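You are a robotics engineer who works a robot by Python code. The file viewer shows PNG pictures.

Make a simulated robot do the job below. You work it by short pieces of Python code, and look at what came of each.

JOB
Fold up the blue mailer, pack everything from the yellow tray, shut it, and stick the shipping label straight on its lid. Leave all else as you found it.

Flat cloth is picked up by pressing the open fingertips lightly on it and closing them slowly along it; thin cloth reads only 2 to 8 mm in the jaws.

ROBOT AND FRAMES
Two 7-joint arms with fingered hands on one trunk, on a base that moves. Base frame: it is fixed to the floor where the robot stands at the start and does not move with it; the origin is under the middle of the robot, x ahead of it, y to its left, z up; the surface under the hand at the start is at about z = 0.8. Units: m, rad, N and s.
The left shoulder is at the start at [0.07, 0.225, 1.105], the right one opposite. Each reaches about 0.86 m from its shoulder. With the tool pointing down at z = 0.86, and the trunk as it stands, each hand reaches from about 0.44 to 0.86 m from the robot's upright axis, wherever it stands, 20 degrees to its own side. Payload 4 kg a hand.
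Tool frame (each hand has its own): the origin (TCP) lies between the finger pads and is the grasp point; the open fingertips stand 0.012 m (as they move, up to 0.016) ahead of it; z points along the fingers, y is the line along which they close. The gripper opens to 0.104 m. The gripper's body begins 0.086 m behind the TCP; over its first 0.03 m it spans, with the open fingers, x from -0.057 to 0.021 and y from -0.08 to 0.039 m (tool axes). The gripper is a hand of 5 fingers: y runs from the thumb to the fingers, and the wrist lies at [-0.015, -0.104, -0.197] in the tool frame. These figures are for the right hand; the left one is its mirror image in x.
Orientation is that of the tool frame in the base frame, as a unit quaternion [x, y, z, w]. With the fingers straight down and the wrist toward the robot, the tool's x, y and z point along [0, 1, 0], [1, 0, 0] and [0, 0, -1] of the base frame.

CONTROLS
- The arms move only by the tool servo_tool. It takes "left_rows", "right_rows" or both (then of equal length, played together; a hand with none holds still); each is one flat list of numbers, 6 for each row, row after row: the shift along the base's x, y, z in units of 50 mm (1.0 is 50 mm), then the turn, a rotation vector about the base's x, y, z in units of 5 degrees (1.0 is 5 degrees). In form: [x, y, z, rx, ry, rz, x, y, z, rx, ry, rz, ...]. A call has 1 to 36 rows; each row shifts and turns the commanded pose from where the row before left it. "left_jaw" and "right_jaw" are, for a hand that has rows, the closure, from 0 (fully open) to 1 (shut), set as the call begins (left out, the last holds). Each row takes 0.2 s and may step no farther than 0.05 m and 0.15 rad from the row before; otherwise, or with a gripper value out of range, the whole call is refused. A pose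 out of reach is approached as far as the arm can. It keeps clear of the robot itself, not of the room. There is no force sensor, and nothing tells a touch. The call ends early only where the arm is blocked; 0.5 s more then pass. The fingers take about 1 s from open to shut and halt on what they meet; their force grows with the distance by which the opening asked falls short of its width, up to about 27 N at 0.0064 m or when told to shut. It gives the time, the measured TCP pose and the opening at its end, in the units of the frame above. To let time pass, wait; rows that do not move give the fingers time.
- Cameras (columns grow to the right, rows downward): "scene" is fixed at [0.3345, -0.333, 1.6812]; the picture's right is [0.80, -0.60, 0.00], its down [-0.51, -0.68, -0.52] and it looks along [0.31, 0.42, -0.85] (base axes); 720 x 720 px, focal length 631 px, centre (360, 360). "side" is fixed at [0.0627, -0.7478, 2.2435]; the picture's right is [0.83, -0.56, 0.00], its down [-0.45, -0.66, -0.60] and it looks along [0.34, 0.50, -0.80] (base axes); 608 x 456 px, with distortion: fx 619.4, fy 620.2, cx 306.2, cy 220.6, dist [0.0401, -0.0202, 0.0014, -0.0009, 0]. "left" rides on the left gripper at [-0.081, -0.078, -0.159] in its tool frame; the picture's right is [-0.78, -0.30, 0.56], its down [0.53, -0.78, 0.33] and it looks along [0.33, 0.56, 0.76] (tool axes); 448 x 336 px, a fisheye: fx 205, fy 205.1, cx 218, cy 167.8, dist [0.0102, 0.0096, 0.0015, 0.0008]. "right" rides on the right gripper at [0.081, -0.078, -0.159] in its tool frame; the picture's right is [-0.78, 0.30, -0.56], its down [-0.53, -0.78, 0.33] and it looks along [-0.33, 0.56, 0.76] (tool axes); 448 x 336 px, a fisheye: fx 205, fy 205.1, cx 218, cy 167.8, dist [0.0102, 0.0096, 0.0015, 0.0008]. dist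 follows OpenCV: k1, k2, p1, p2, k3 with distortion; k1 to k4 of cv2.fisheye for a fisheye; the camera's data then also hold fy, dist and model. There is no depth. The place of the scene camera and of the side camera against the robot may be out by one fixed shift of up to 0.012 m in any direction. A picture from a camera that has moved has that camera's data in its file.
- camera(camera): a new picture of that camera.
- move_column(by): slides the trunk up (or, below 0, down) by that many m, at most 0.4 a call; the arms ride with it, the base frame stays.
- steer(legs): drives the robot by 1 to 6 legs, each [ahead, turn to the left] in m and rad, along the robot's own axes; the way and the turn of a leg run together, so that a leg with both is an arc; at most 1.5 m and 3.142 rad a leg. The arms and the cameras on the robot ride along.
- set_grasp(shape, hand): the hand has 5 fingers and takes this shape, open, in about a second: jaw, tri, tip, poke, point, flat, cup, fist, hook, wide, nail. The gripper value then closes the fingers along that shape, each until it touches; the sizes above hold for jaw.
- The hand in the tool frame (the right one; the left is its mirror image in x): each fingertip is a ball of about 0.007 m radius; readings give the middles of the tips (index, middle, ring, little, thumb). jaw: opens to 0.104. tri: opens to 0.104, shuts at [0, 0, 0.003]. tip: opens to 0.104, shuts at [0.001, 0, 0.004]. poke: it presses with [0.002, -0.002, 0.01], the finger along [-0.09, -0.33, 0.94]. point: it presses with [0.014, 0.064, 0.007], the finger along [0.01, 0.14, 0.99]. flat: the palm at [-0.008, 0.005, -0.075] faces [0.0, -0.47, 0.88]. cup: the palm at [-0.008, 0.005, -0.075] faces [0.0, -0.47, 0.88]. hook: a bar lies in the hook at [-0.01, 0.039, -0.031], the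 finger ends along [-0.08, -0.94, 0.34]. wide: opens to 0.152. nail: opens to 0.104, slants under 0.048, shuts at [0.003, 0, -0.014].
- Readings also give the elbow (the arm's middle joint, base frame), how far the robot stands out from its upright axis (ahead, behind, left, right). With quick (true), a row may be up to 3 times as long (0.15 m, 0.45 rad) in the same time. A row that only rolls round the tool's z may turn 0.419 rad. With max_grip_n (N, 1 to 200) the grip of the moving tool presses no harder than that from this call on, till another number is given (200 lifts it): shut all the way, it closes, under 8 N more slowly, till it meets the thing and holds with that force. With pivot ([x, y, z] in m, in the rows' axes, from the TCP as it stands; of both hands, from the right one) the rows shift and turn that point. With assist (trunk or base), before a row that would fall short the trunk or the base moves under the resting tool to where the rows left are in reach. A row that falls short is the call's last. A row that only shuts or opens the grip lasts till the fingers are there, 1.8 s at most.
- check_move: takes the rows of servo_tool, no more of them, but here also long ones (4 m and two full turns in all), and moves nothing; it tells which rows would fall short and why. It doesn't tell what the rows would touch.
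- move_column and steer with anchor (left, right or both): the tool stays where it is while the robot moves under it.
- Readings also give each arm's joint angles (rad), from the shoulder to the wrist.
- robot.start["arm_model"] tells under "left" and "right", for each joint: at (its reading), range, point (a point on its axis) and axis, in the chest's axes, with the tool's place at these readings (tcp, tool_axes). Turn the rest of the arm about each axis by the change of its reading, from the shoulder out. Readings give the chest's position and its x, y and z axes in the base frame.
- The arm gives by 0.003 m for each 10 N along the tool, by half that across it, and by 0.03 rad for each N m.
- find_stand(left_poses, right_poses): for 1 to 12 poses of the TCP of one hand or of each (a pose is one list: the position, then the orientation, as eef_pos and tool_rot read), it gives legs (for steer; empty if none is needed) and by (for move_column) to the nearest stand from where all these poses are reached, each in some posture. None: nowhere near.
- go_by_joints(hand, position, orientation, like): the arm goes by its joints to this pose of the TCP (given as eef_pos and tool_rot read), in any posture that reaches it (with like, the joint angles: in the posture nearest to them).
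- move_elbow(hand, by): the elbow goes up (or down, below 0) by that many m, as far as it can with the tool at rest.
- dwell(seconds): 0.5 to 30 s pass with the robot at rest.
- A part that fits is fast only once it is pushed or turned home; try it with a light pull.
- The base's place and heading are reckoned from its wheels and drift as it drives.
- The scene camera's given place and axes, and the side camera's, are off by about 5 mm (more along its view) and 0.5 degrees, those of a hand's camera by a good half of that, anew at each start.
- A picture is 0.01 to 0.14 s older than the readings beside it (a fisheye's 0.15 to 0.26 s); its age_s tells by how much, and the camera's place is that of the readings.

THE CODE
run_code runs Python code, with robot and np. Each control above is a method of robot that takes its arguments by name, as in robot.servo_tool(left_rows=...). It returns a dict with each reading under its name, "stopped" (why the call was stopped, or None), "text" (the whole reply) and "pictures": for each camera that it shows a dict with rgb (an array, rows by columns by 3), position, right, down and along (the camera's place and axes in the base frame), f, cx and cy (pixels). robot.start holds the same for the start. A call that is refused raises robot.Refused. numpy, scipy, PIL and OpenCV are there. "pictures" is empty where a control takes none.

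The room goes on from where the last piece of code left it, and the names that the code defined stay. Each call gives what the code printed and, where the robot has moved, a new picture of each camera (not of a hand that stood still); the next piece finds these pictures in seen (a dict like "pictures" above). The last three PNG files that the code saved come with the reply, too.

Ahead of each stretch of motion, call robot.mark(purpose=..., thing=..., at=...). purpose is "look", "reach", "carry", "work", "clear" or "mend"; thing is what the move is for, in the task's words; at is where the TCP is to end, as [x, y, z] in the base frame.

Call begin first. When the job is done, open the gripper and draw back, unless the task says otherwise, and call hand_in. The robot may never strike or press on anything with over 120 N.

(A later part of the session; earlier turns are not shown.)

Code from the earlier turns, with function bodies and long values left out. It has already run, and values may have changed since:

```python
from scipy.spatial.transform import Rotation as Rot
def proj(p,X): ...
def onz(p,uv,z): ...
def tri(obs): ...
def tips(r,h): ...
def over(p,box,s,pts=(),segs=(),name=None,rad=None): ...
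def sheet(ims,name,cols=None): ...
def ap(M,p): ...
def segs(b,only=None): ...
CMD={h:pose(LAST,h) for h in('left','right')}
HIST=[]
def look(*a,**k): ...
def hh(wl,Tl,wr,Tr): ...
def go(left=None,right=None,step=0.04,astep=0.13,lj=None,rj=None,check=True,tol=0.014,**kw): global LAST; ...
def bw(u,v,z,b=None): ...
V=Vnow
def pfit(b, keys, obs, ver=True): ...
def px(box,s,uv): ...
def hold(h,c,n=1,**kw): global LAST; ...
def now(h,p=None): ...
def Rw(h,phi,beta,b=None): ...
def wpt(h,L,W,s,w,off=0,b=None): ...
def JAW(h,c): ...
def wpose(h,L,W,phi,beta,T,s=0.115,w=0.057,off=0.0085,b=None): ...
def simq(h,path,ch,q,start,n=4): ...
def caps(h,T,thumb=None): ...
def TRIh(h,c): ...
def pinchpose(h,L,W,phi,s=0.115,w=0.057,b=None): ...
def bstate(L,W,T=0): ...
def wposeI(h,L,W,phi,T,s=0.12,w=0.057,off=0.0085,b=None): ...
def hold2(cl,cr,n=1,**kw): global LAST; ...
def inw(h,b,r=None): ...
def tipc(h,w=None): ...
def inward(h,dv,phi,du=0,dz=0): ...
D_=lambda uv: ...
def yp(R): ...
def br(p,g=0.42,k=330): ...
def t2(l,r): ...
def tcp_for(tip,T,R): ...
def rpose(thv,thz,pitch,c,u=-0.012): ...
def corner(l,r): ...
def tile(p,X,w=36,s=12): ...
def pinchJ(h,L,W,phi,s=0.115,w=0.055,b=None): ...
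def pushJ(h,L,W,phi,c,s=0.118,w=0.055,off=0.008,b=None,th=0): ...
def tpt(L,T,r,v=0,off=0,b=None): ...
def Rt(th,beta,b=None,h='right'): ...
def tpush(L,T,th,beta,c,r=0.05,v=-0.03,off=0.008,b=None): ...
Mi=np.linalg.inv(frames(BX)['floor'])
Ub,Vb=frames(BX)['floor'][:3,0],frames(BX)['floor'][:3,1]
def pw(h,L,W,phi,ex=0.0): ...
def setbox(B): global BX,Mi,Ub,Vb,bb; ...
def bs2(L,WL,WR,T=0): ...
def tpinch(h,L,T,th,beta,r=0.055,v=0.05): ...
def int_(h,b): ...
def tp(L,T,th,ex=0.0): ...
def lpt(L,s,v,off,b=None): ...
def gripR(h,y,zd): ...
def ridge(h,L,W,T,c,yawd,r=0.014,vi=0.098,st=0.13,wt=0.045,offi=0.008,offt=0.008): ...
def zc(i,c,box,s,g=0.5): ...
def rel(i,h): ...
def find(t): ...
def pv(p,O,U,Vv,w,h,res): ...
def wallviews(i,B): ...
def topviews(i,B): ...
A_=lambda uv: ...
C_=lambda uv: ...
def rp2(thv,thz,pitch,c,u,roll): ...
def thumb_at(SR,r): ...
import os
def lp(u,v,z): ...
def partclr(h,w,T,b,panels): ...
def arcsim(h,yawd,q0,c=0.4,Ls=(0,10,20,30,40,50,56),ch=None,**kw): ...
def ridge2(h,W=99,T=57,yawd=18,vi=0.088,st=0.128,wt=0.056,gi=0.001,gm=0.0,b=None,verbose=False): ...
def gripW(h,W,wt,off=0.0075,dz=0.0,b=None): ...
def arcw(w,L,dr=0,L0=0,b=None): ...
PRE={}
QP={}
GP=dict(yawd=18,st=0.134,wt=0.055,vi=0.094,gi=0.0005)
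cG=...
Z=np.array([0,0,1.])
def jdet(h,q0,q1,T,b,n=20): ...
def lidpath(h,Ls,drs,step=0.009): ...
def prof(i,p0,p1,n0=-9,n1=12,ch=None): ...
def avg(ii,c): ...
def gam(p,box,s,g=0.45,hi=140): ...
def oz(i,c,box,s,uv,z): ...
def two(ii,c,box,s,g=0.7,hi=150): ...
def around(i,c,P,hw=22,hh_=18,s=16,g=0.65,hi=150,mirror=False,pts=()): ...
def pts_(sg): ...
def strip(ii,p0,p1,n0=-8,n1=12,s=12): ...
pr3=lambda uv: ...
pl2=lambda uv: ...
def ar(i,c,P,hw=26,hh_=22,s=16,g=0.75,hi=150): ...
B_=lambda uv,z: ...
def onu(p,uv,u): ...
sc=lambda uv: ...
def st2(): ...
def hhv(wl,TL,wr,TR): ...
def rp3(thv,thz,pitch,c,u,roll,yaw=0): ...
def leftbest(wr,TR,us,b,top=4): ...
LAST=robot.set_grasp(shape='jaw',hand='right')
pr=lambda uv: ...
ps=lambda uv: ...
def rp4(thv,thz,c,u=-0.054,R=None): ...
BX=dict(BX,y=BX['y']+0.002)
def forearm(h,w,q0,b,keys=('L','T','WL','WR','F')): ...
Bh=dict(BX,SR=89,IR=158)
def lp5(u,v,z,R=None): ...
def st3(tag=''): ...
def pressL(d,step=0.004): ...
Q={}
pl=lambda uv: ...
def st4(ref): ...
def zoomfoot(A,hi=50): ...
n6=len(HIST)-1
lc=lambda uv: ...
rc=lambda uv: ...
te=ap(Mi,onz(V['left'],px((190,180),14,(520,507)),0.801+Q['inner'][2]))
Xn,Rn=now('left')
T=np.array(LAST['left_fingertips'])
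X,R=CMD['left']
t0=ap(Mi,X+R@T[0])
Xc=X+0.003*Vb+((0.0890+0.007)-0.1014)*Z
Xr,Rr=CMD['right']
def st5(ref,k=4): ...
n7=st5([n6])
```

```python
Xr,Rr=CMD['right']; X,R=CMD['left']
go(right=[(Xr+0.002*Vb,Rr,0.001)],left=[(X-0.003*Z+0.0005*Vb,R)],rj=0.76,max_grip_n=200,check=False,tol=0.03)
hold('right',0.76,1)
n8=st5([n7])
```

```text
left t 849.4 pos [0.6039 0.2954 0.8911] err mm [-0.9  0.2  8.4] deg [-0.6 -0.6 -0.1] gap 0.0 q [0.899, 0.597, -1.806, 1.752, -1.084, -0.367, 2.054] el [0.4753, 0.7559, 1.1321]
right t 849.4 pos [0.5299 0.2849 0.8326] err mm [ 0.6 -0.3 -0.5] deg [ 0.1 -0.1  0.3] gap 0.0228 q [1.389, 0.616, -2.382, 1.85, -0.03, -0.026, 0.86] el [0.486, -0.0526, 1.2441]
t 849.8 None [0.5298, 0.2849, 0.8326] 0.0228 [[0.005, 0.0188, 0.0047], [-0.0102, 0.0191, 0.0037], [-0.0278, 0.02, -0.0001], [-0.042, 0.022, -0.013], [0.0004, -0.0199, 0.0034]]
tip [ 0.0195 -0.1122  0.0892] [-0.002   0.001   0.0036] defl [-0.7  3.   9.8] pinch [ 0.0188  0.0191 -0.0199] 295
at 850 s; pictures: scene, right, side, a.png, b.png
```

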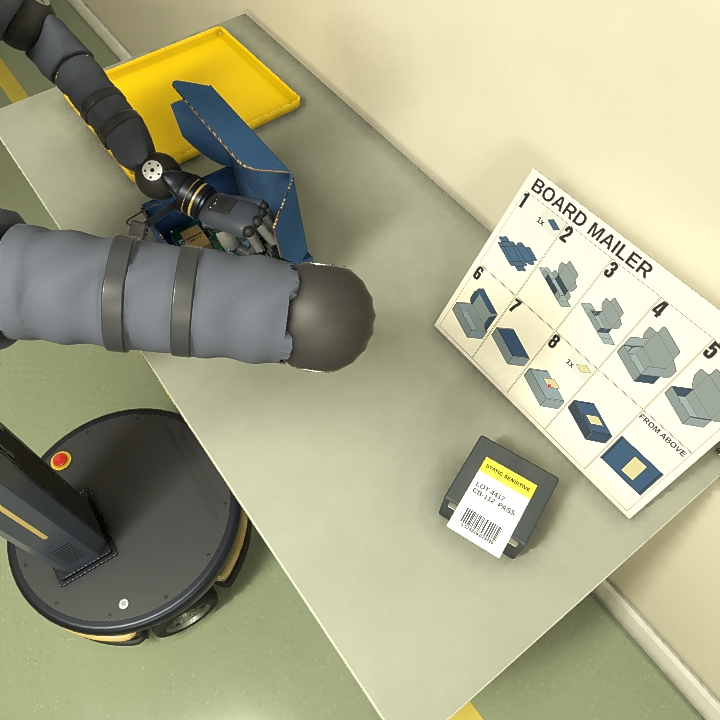

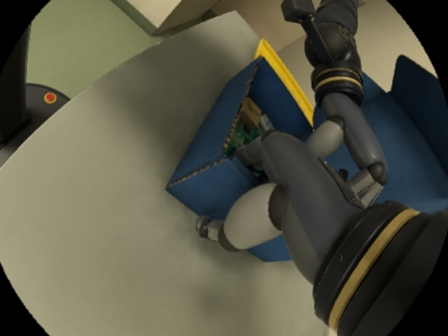

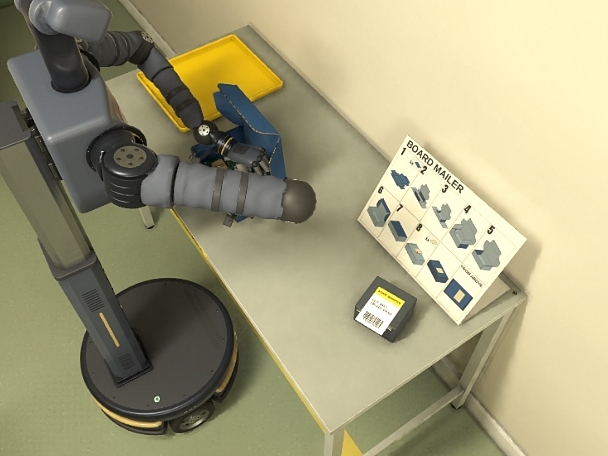

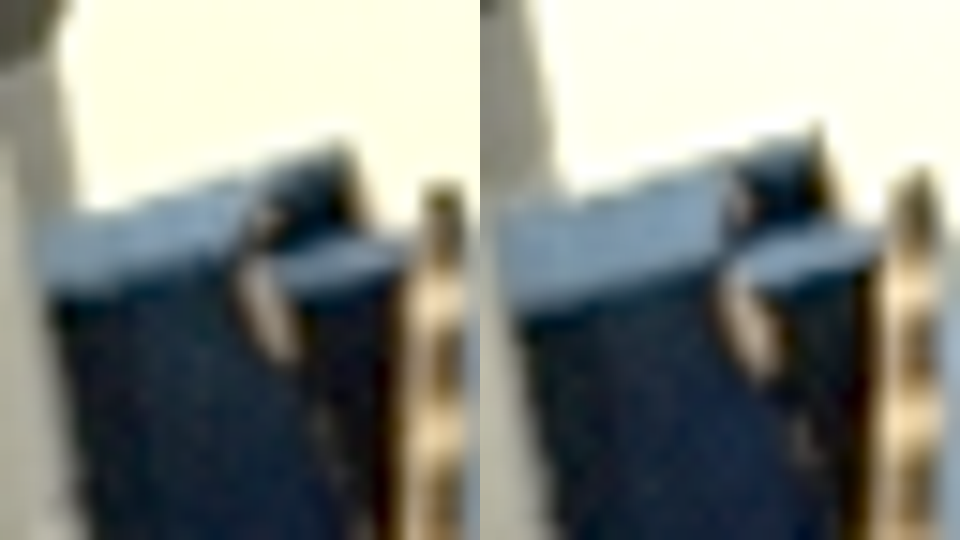

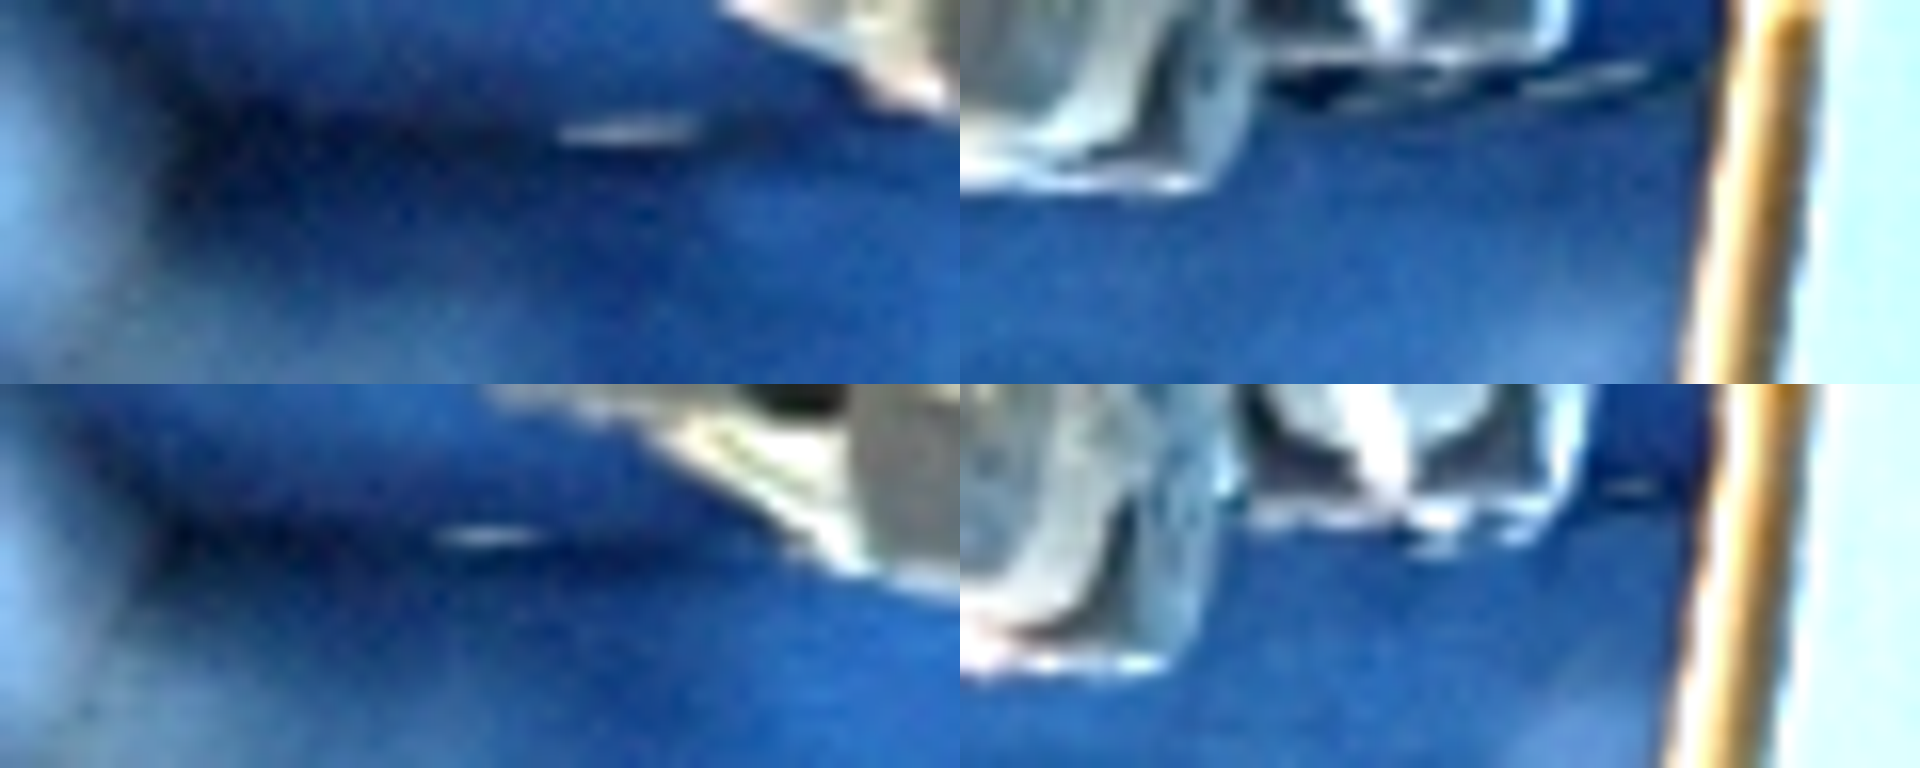

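```python
X,R=CMD['left']
go(left=[(X-0.003*Z+0.0005*Vb,R,0.003),(X-0.003*Z+0.0005*Vb,R),(Xc-0.005*Z+0.0005*Vb,R,0.004),(Xc+0.004*Z,R,0.003)],check=False,tol=0.03)
n9=st5([n6,n7,n8])
sheet([gam(avg([i-1,i],'right'),(205,135,250,175),11,0.6,130) for i in(n6,n7,n8,n9)],'c.png')
```

```text
left t 852.4 pos [0.6054 0.2926 0.9054] err mm [ 0.6 -1.1  1.7] deg [ 0.1 -0.1  0. ] gap 0.0 q [0.965, 0.595, -1.854, 1.796, -0.958, -0.394, 1.979] el [0.481, 0.7484, 1.1457]
tip [ 0.0198 -0.1153  0.101 ] [-0.0022  0.0001  0.0027] defl [0.3 0.3 0.4] pinch [ 0.0188  0.0191 -0.0199] 300
at 852 s; pictures: scene, left, side, a.png, b.png, c.png
```

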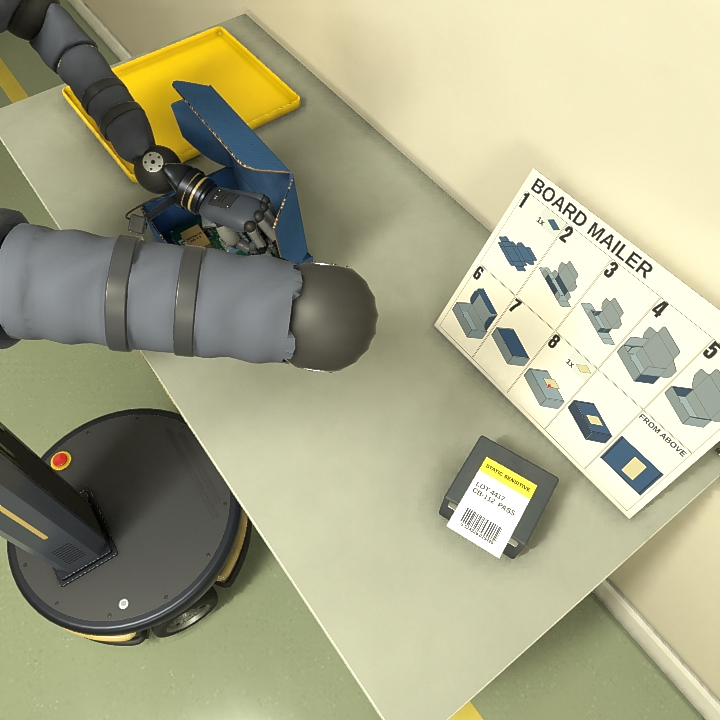

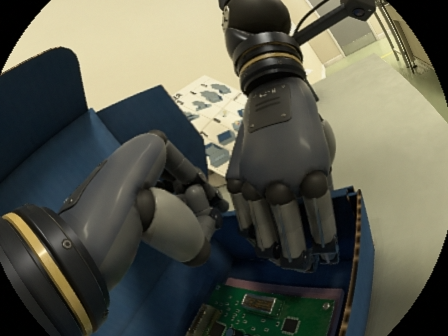

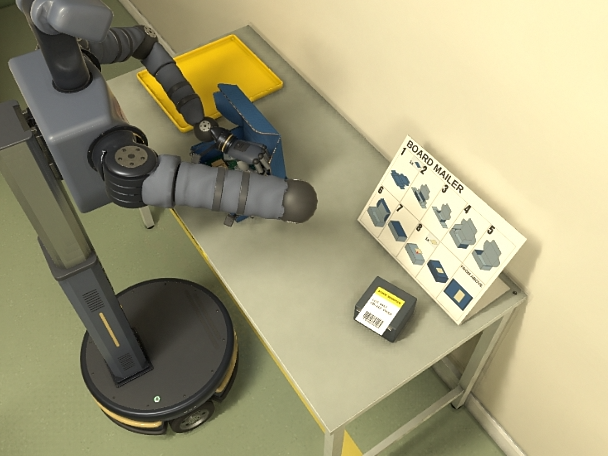

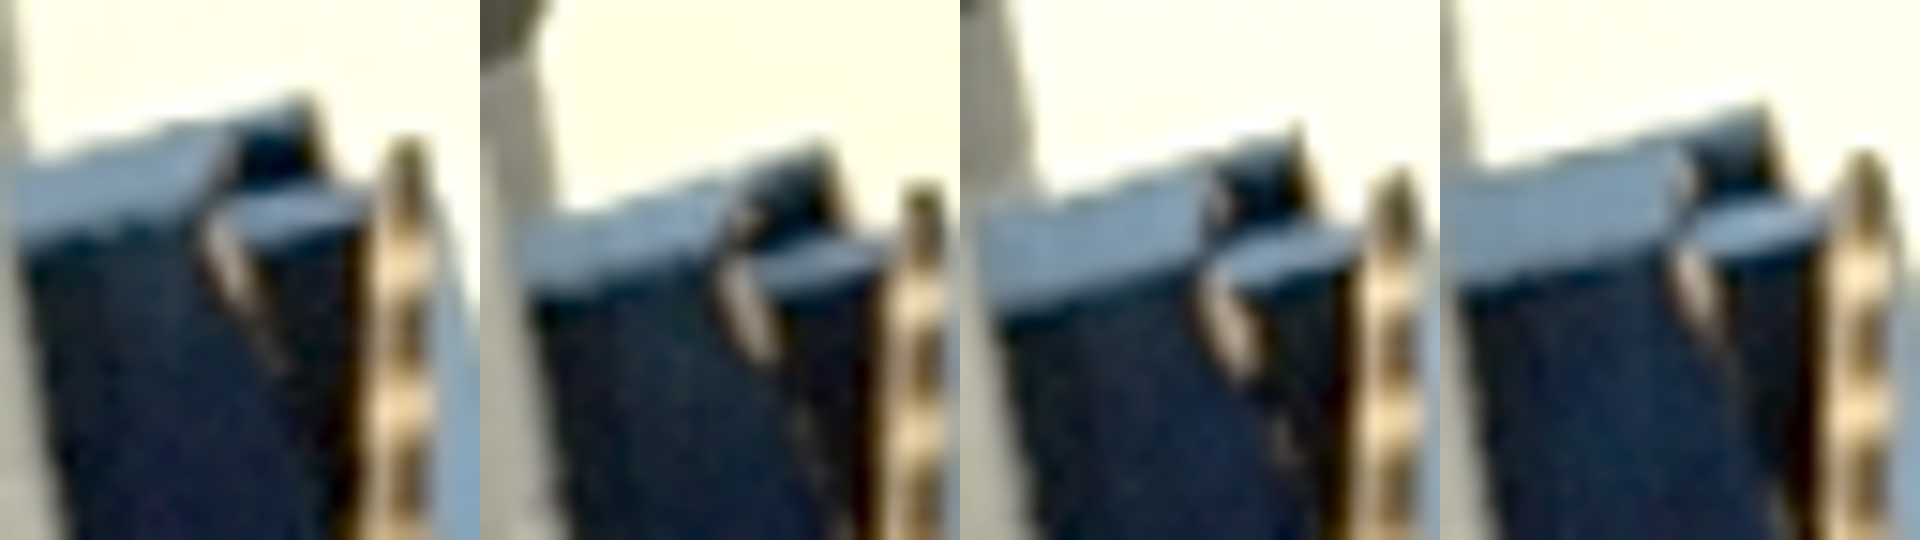

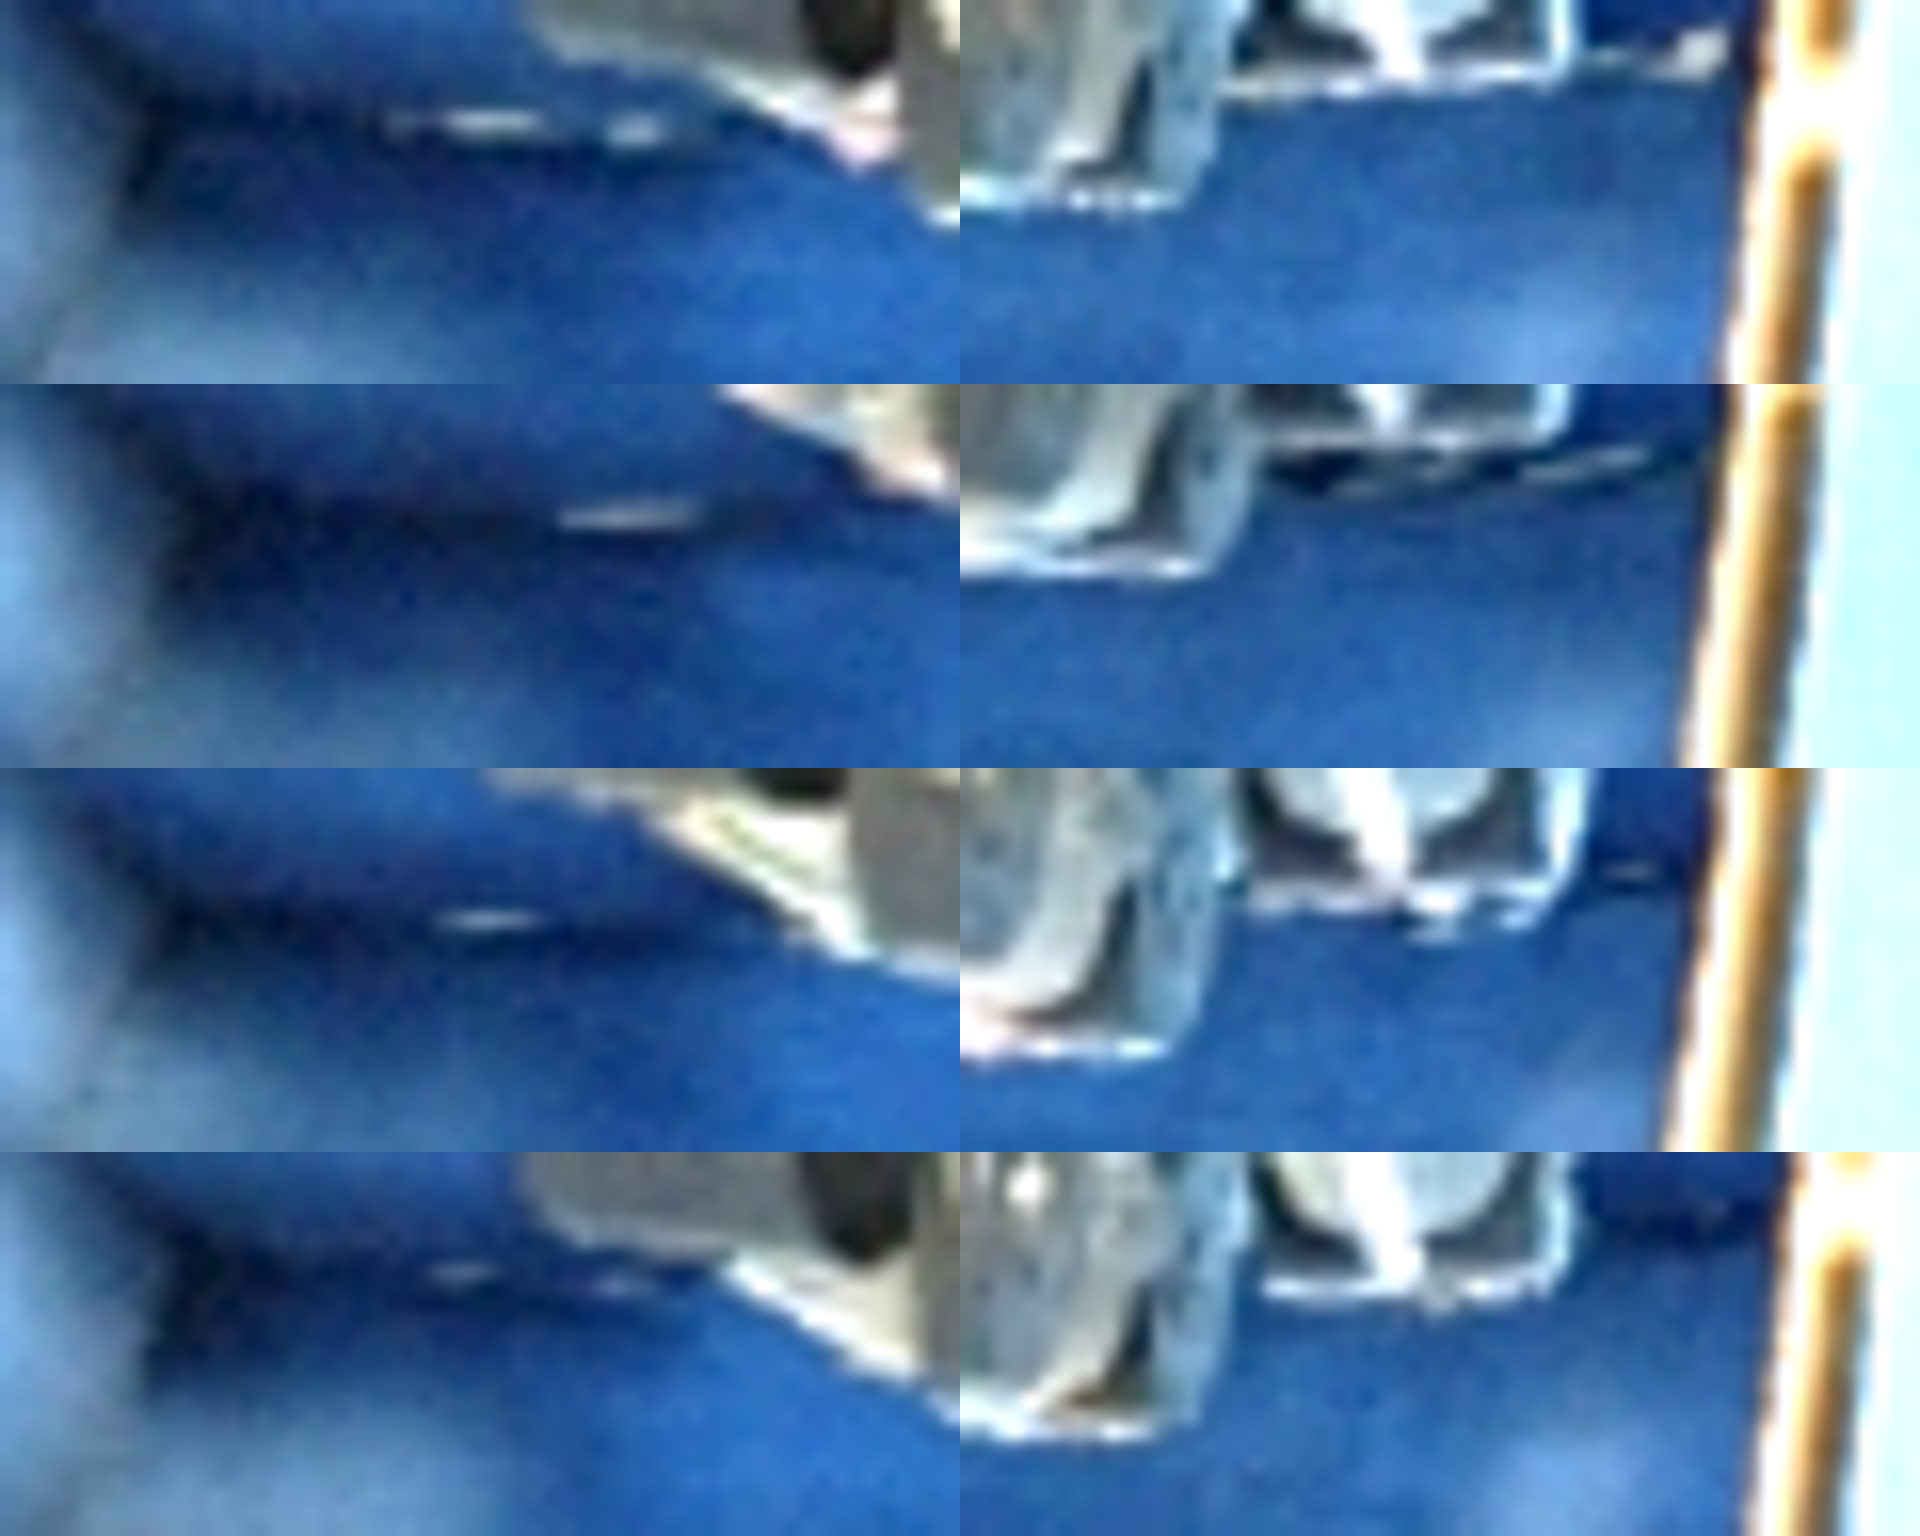

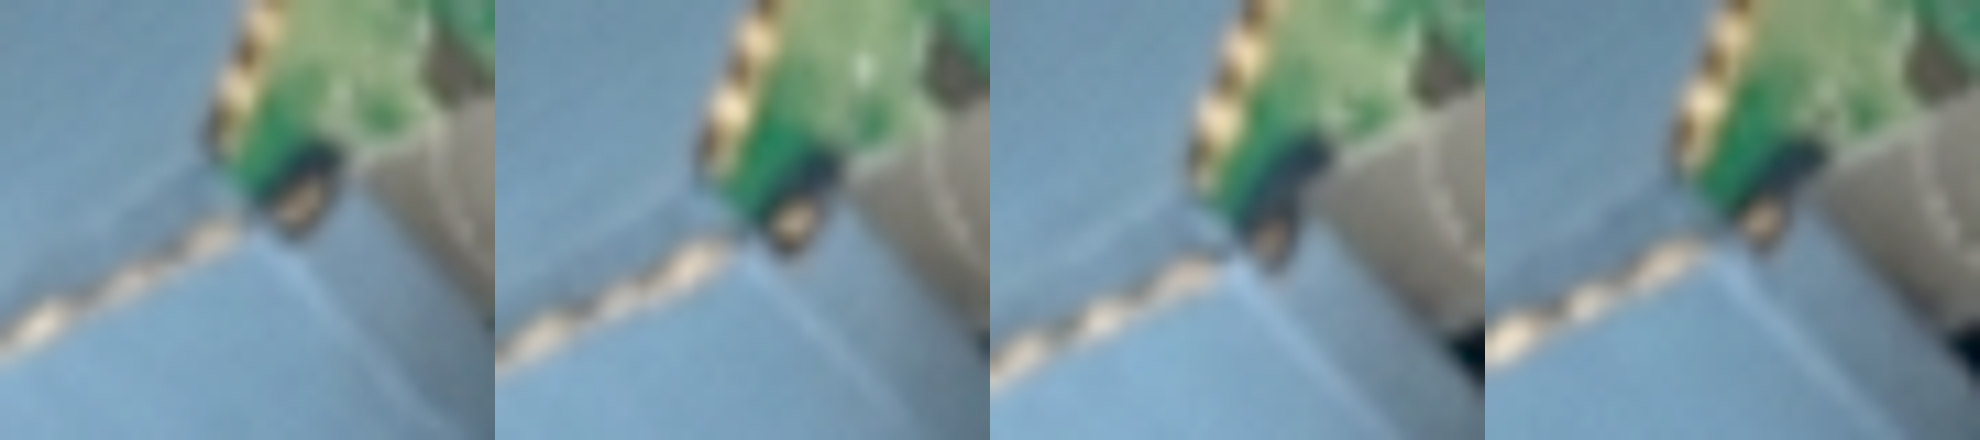

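```python
b=dict(BX,SR=90,IR=180,y=BX['y']+0.0155,yaw=BX['yaw']-3.0)
look(b); n=len(HIST)-1
T=np.vstack([tips(LAST,'left'),tips(LAST,'right')]); sg=segs(b)
over(br(V['scene'],0.8,255),(120,60,340,280),5,T,sg,'a.png',rad=.007)
over(br(V['right'],0.6,290),(150,20,448,280),4.5,T,sg,'b.png',rad=.007)
over(br(V['left'],0.6,290),(0,40,400,336),3.5,T,sg,'c.png',rad=.007)
```

```text
at 852 s; pictures: a.png, b.png, c.png
```

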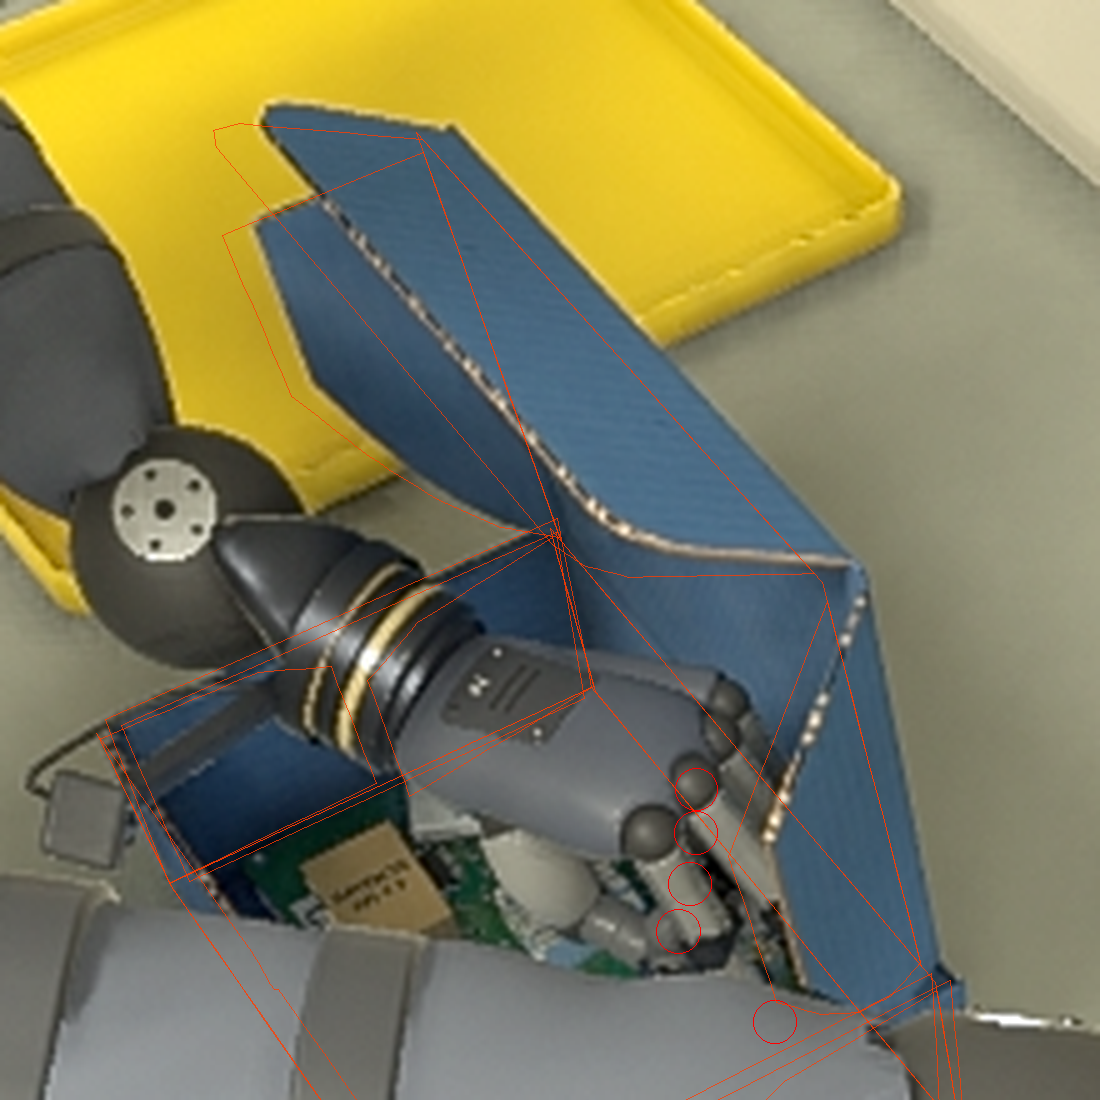

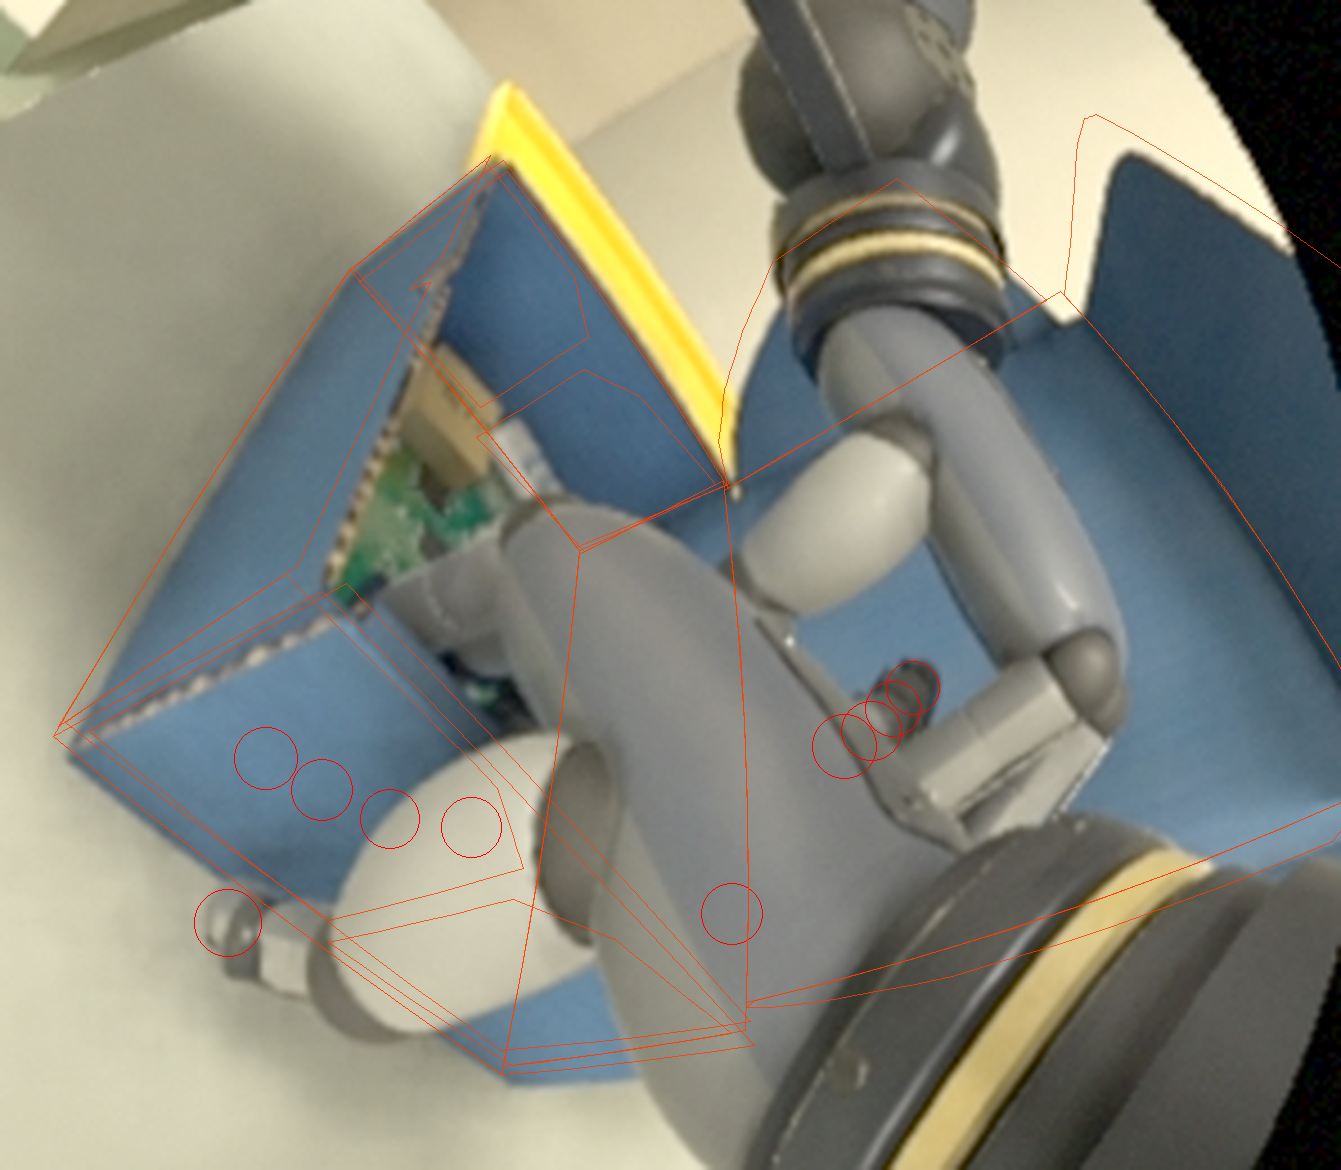

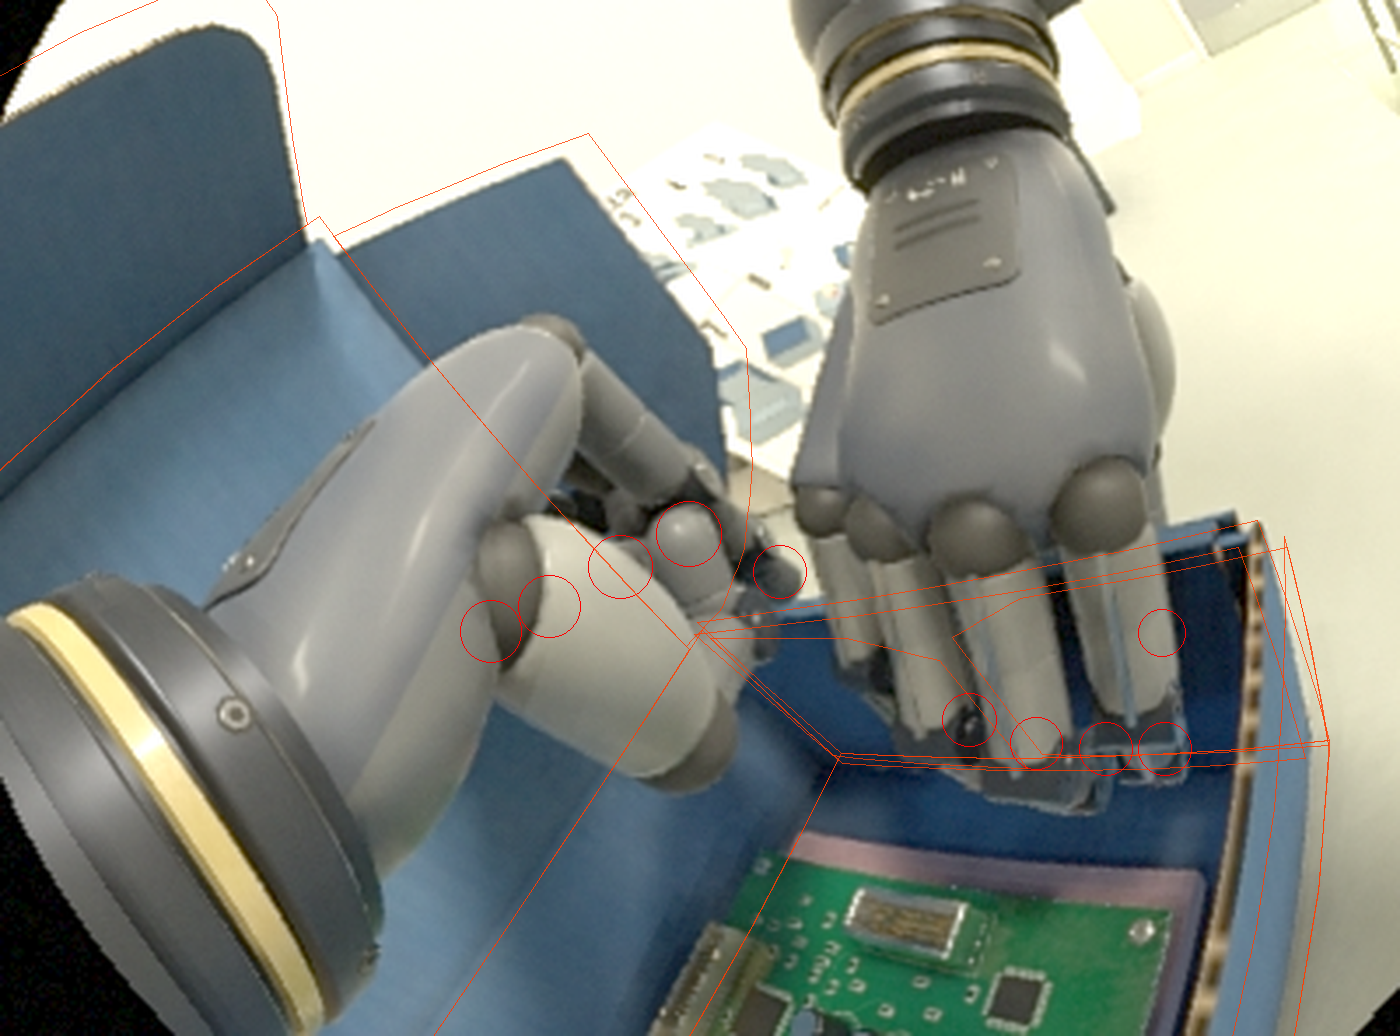

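```python
S_=lambda uv:px((120,60),5,uv); R_=lambda uv:px((150,20),4.5,uv); L_=lambda uv:px((0,40),3.5,uv)
obs=[('scene','L',(0.1764,0.123),S_((452,126))),('scene','L',(0.1764,-0.123),S_((866,565))),('scene','WL',(0.143,0.075),S_((253,222))),('scene','WL',(0.075,0.075),S_((315,385))),
('scene','WR',(0.143,-0.075),S_((770,842))),('scene','SR',(0.0896,-0.0845),S_((962,985))),('scene','B',(0.0833,0.1315),S_((556,527))),('scene','T',(0.073,0.113),S_((263,106))),
('right','floor',(-0.0896,-0.1345),R_((70,755))),('right','floor',(0.0896,-0.1345),R_((512,1080))),('right','SR',(-0.0896,-0.0845),R_((335,617))),('right','F',(-0.082,-0.1315),R_((330,590))),
('right','floor',(-0.0896,0.1345),R_((362,270))),('right','F',(-0.082,0.1315),R_((492,166))),('right','L',(0.1764,0.123),R_((1070,325))),('right','B',(0.0833,0.1315),R_((735,497))),('right','T',(0.073,0.113),R_((1122,152))),
('left','L',(0.1764,-0.123),L_((320,238))),('left','WR',(0.143,-0.075),L_((567,157))),('left','WR',(0.075,-0.075),L_((712,352))),('left','SR',(-0.0896,-0.0845),L_((1232,511))),('left','F',(-0.082,-0.1315),L_((1256,524))),('left','T',(0.073,-0.113),L_((250,35)))]
b=pfit(b,['x','y','yaw','F','B','L','T','WL','WR','SR'],obs)
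b['IR']=180
setbox(b); sg=segs(b)
over(br(V['right'],0.6,290),(150,20,448,280),4.5,T,sg,'b.png',rad=.007)
over(br(V['left'],0.6,290),(0,40,400,336),3.5,T,sg,'c.png',rad=.007)
over(br(V['scene'],0.8,255),(120,60,340,280),5,T,sg,'a.png',rad=.007)
for uv,z in(((795,835),0.816),((1200,872),0.816),((1170,912),0.819)): print(np.round(ap(Mi,onz(V['left'],L_(uv),z)),4))
print(np.round(ap(Mi,tips(LAST,'right')),4))
```

```text
{'x': 0.5841, 'y': 0.4196, 'yaw': -0.8438, 'F': 87.6257, 'B': 89.6691, 'L': 4.3963, 'T': 57.5937, 'WL': 56.6091, 'WR': 57.6806, 'SR': 89.6226} [ 1.  -1.7  1.1 -0.5  0.5 -0.1  0.4  0.3  1.1 -1.8  0.6 -1.4  2.7 -0.9 -0.6  0.3 -1.6  0.5 -0.8  0.8  0.2  1.3 -3.1  2.2 -2.1  1.4  0.9 -0.2  0.7 -1.  -1.
 -0.8 -3.3  0.3 -1.5  0.6 -1.6 -0.9  1.5  0.1  1.1  0.8 -0.   2.4 -1.8 -3.7]
[ 0.0711 -0.09    0.015 ]
[-0.0674 -0.0914  0.015 ]
[-0.0632 -0.0803  0.018 ]
[[-0.0571 -0.1185  0.0275]
 [-0.0423 -0.1175  0.0309]
 [-0.0256 -0.1161  0.0375]
 [-0.0136 -0.1148  0.0526]
 [-0.05   -0.1568  0.0256]]
at 852 s; pictures: b.png, c.png, a.png
```

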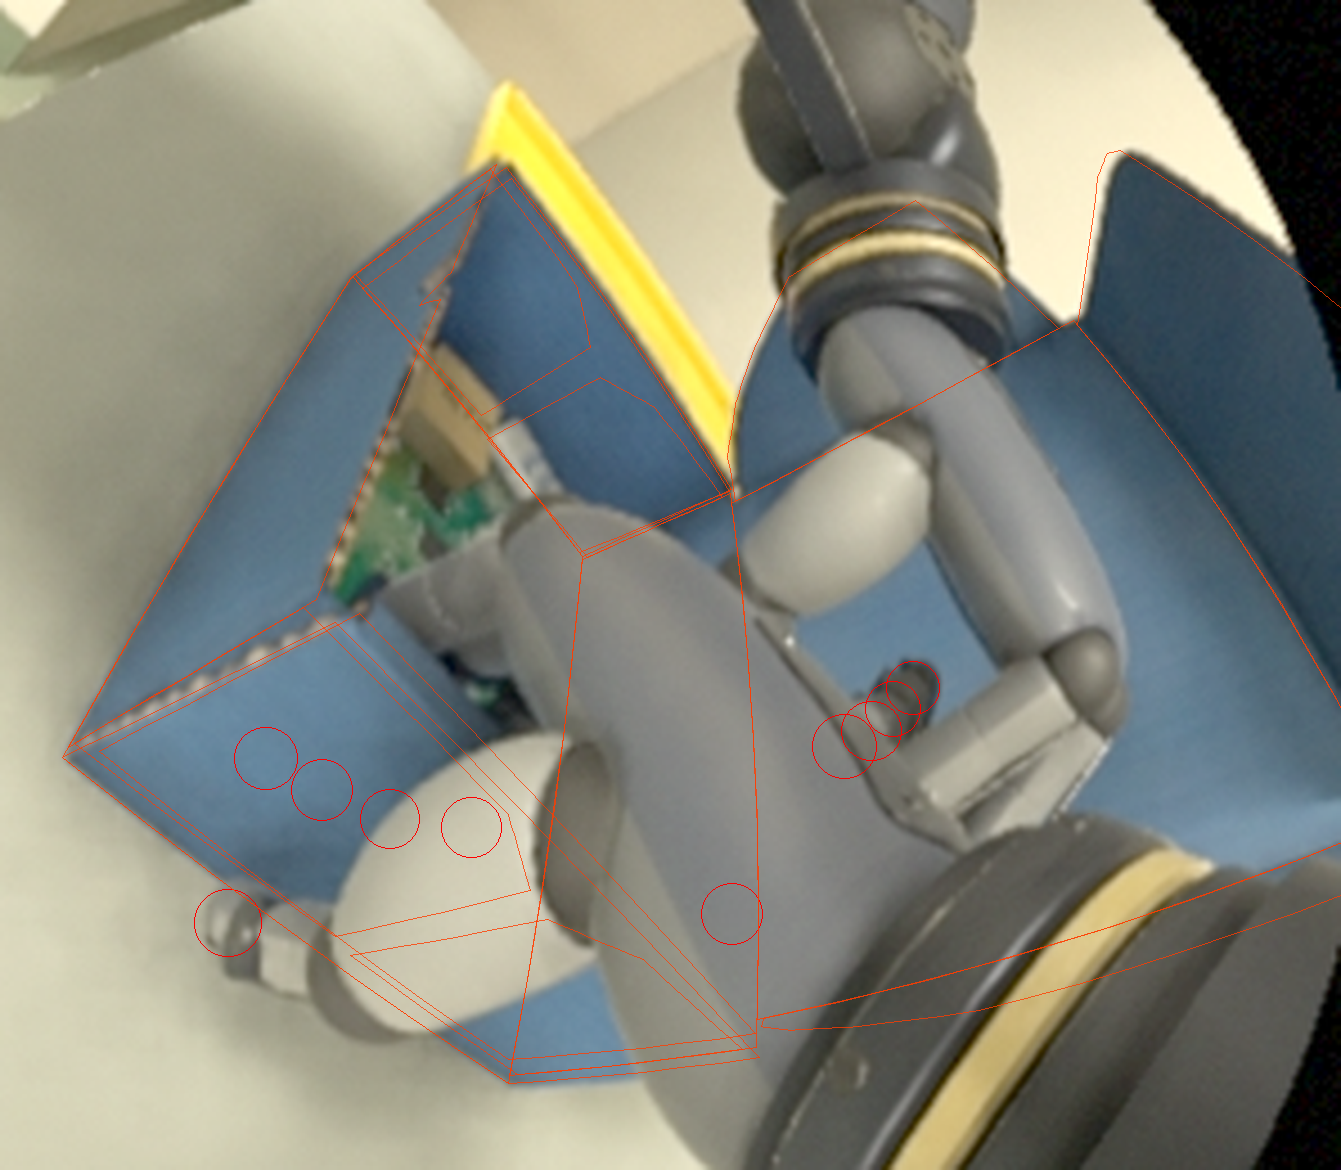

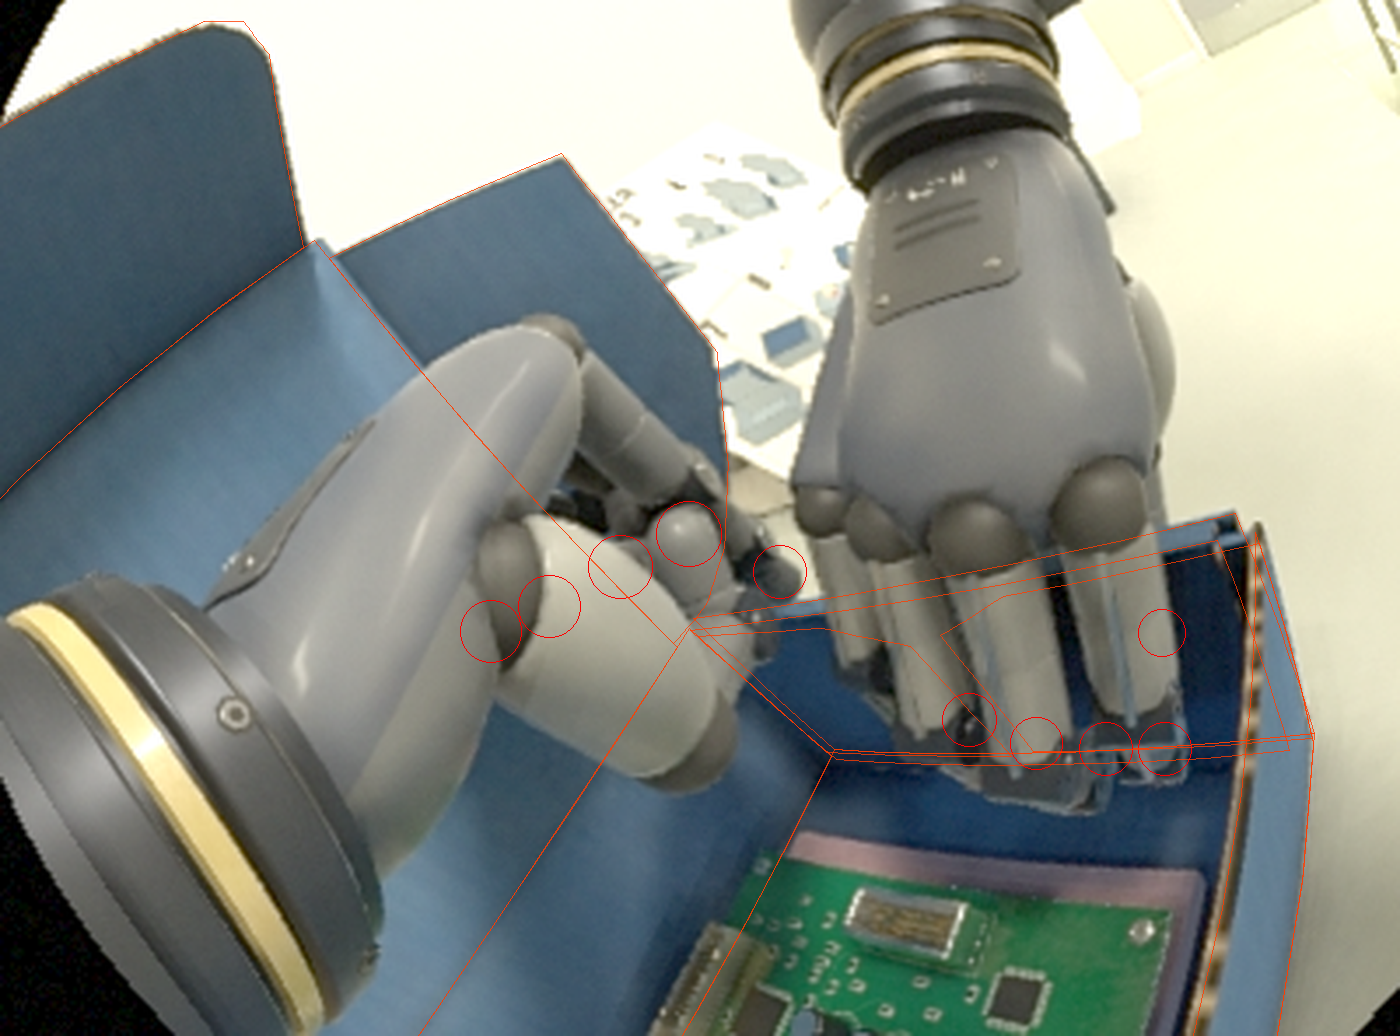

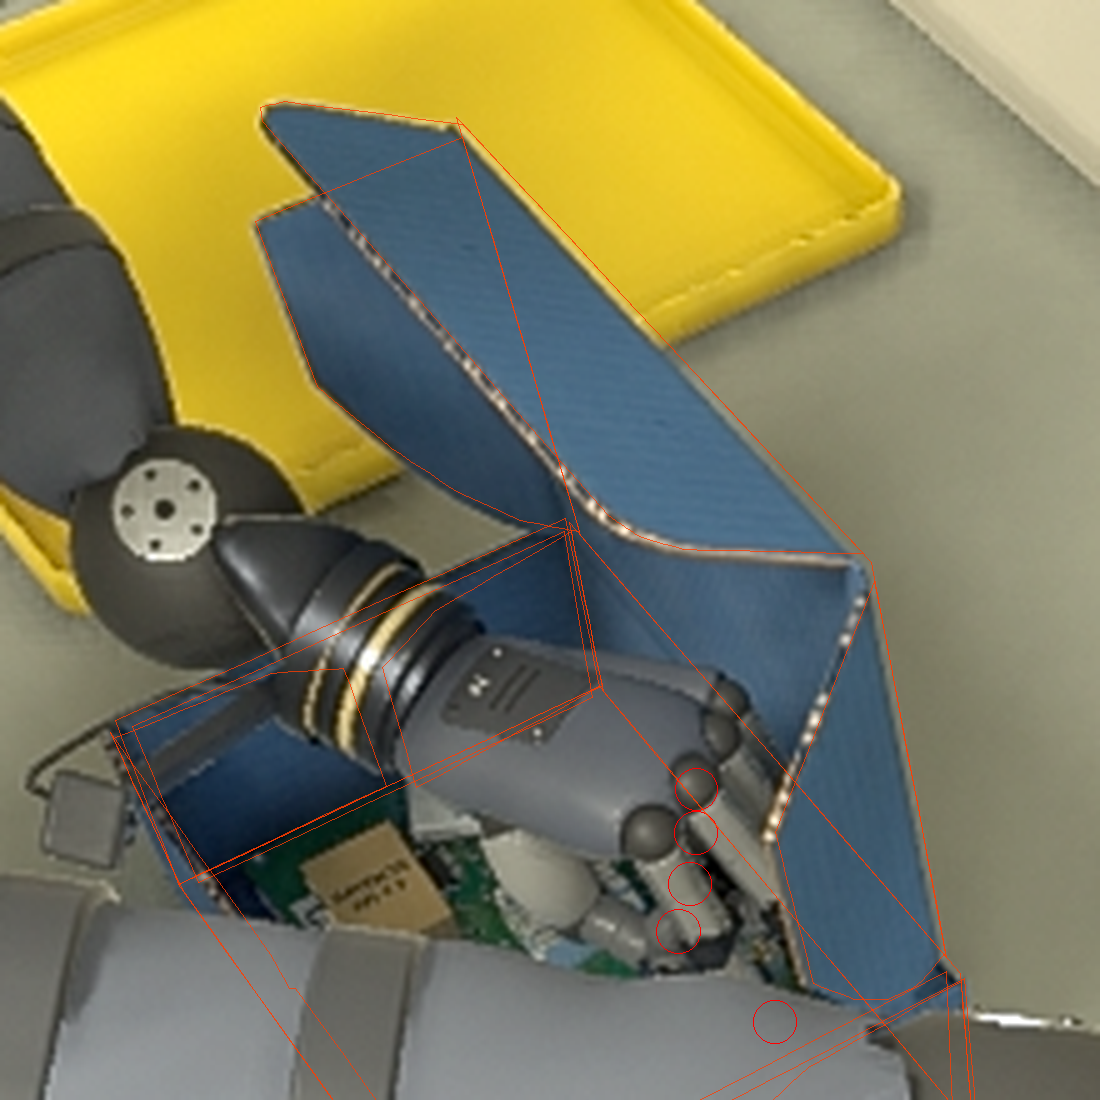

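```python
yw=BX['yaw']
print(GP,cG,QP if 'QP' in globals() else None)
print({h:(np.round(PRE[h][0],4),np.round(Rot.from_matrix(PRE[h][1]).as_quat(),3)) for h in PRE})
```

```text
{'yawd': 18, 'st': 0.134, 'wt': 0.055, 'vi': 0.094, 'gi': 0.0005} 0.36651688637736146 {'left': array([ 1.0187,  1.1417, -1.6632,  1.4676,  0.4201,  1.0166,  1.5079]), 'right': array([ 1.1362,  0.8488, -1.7404,  1.3494,  0.3805,  0.9765,  1.5768])}
{'left': (array([0.6689, 0.5686, 1.0531]), array([ 0.768,  0.291, -0.259,  0.509])), 'right': (array([0.684 , 0.2395, 1.0531]), array([ 0.255,  0.781,  0.496, -0.282]))}
at 852 s; pictures: none, as the robot has not moved
```

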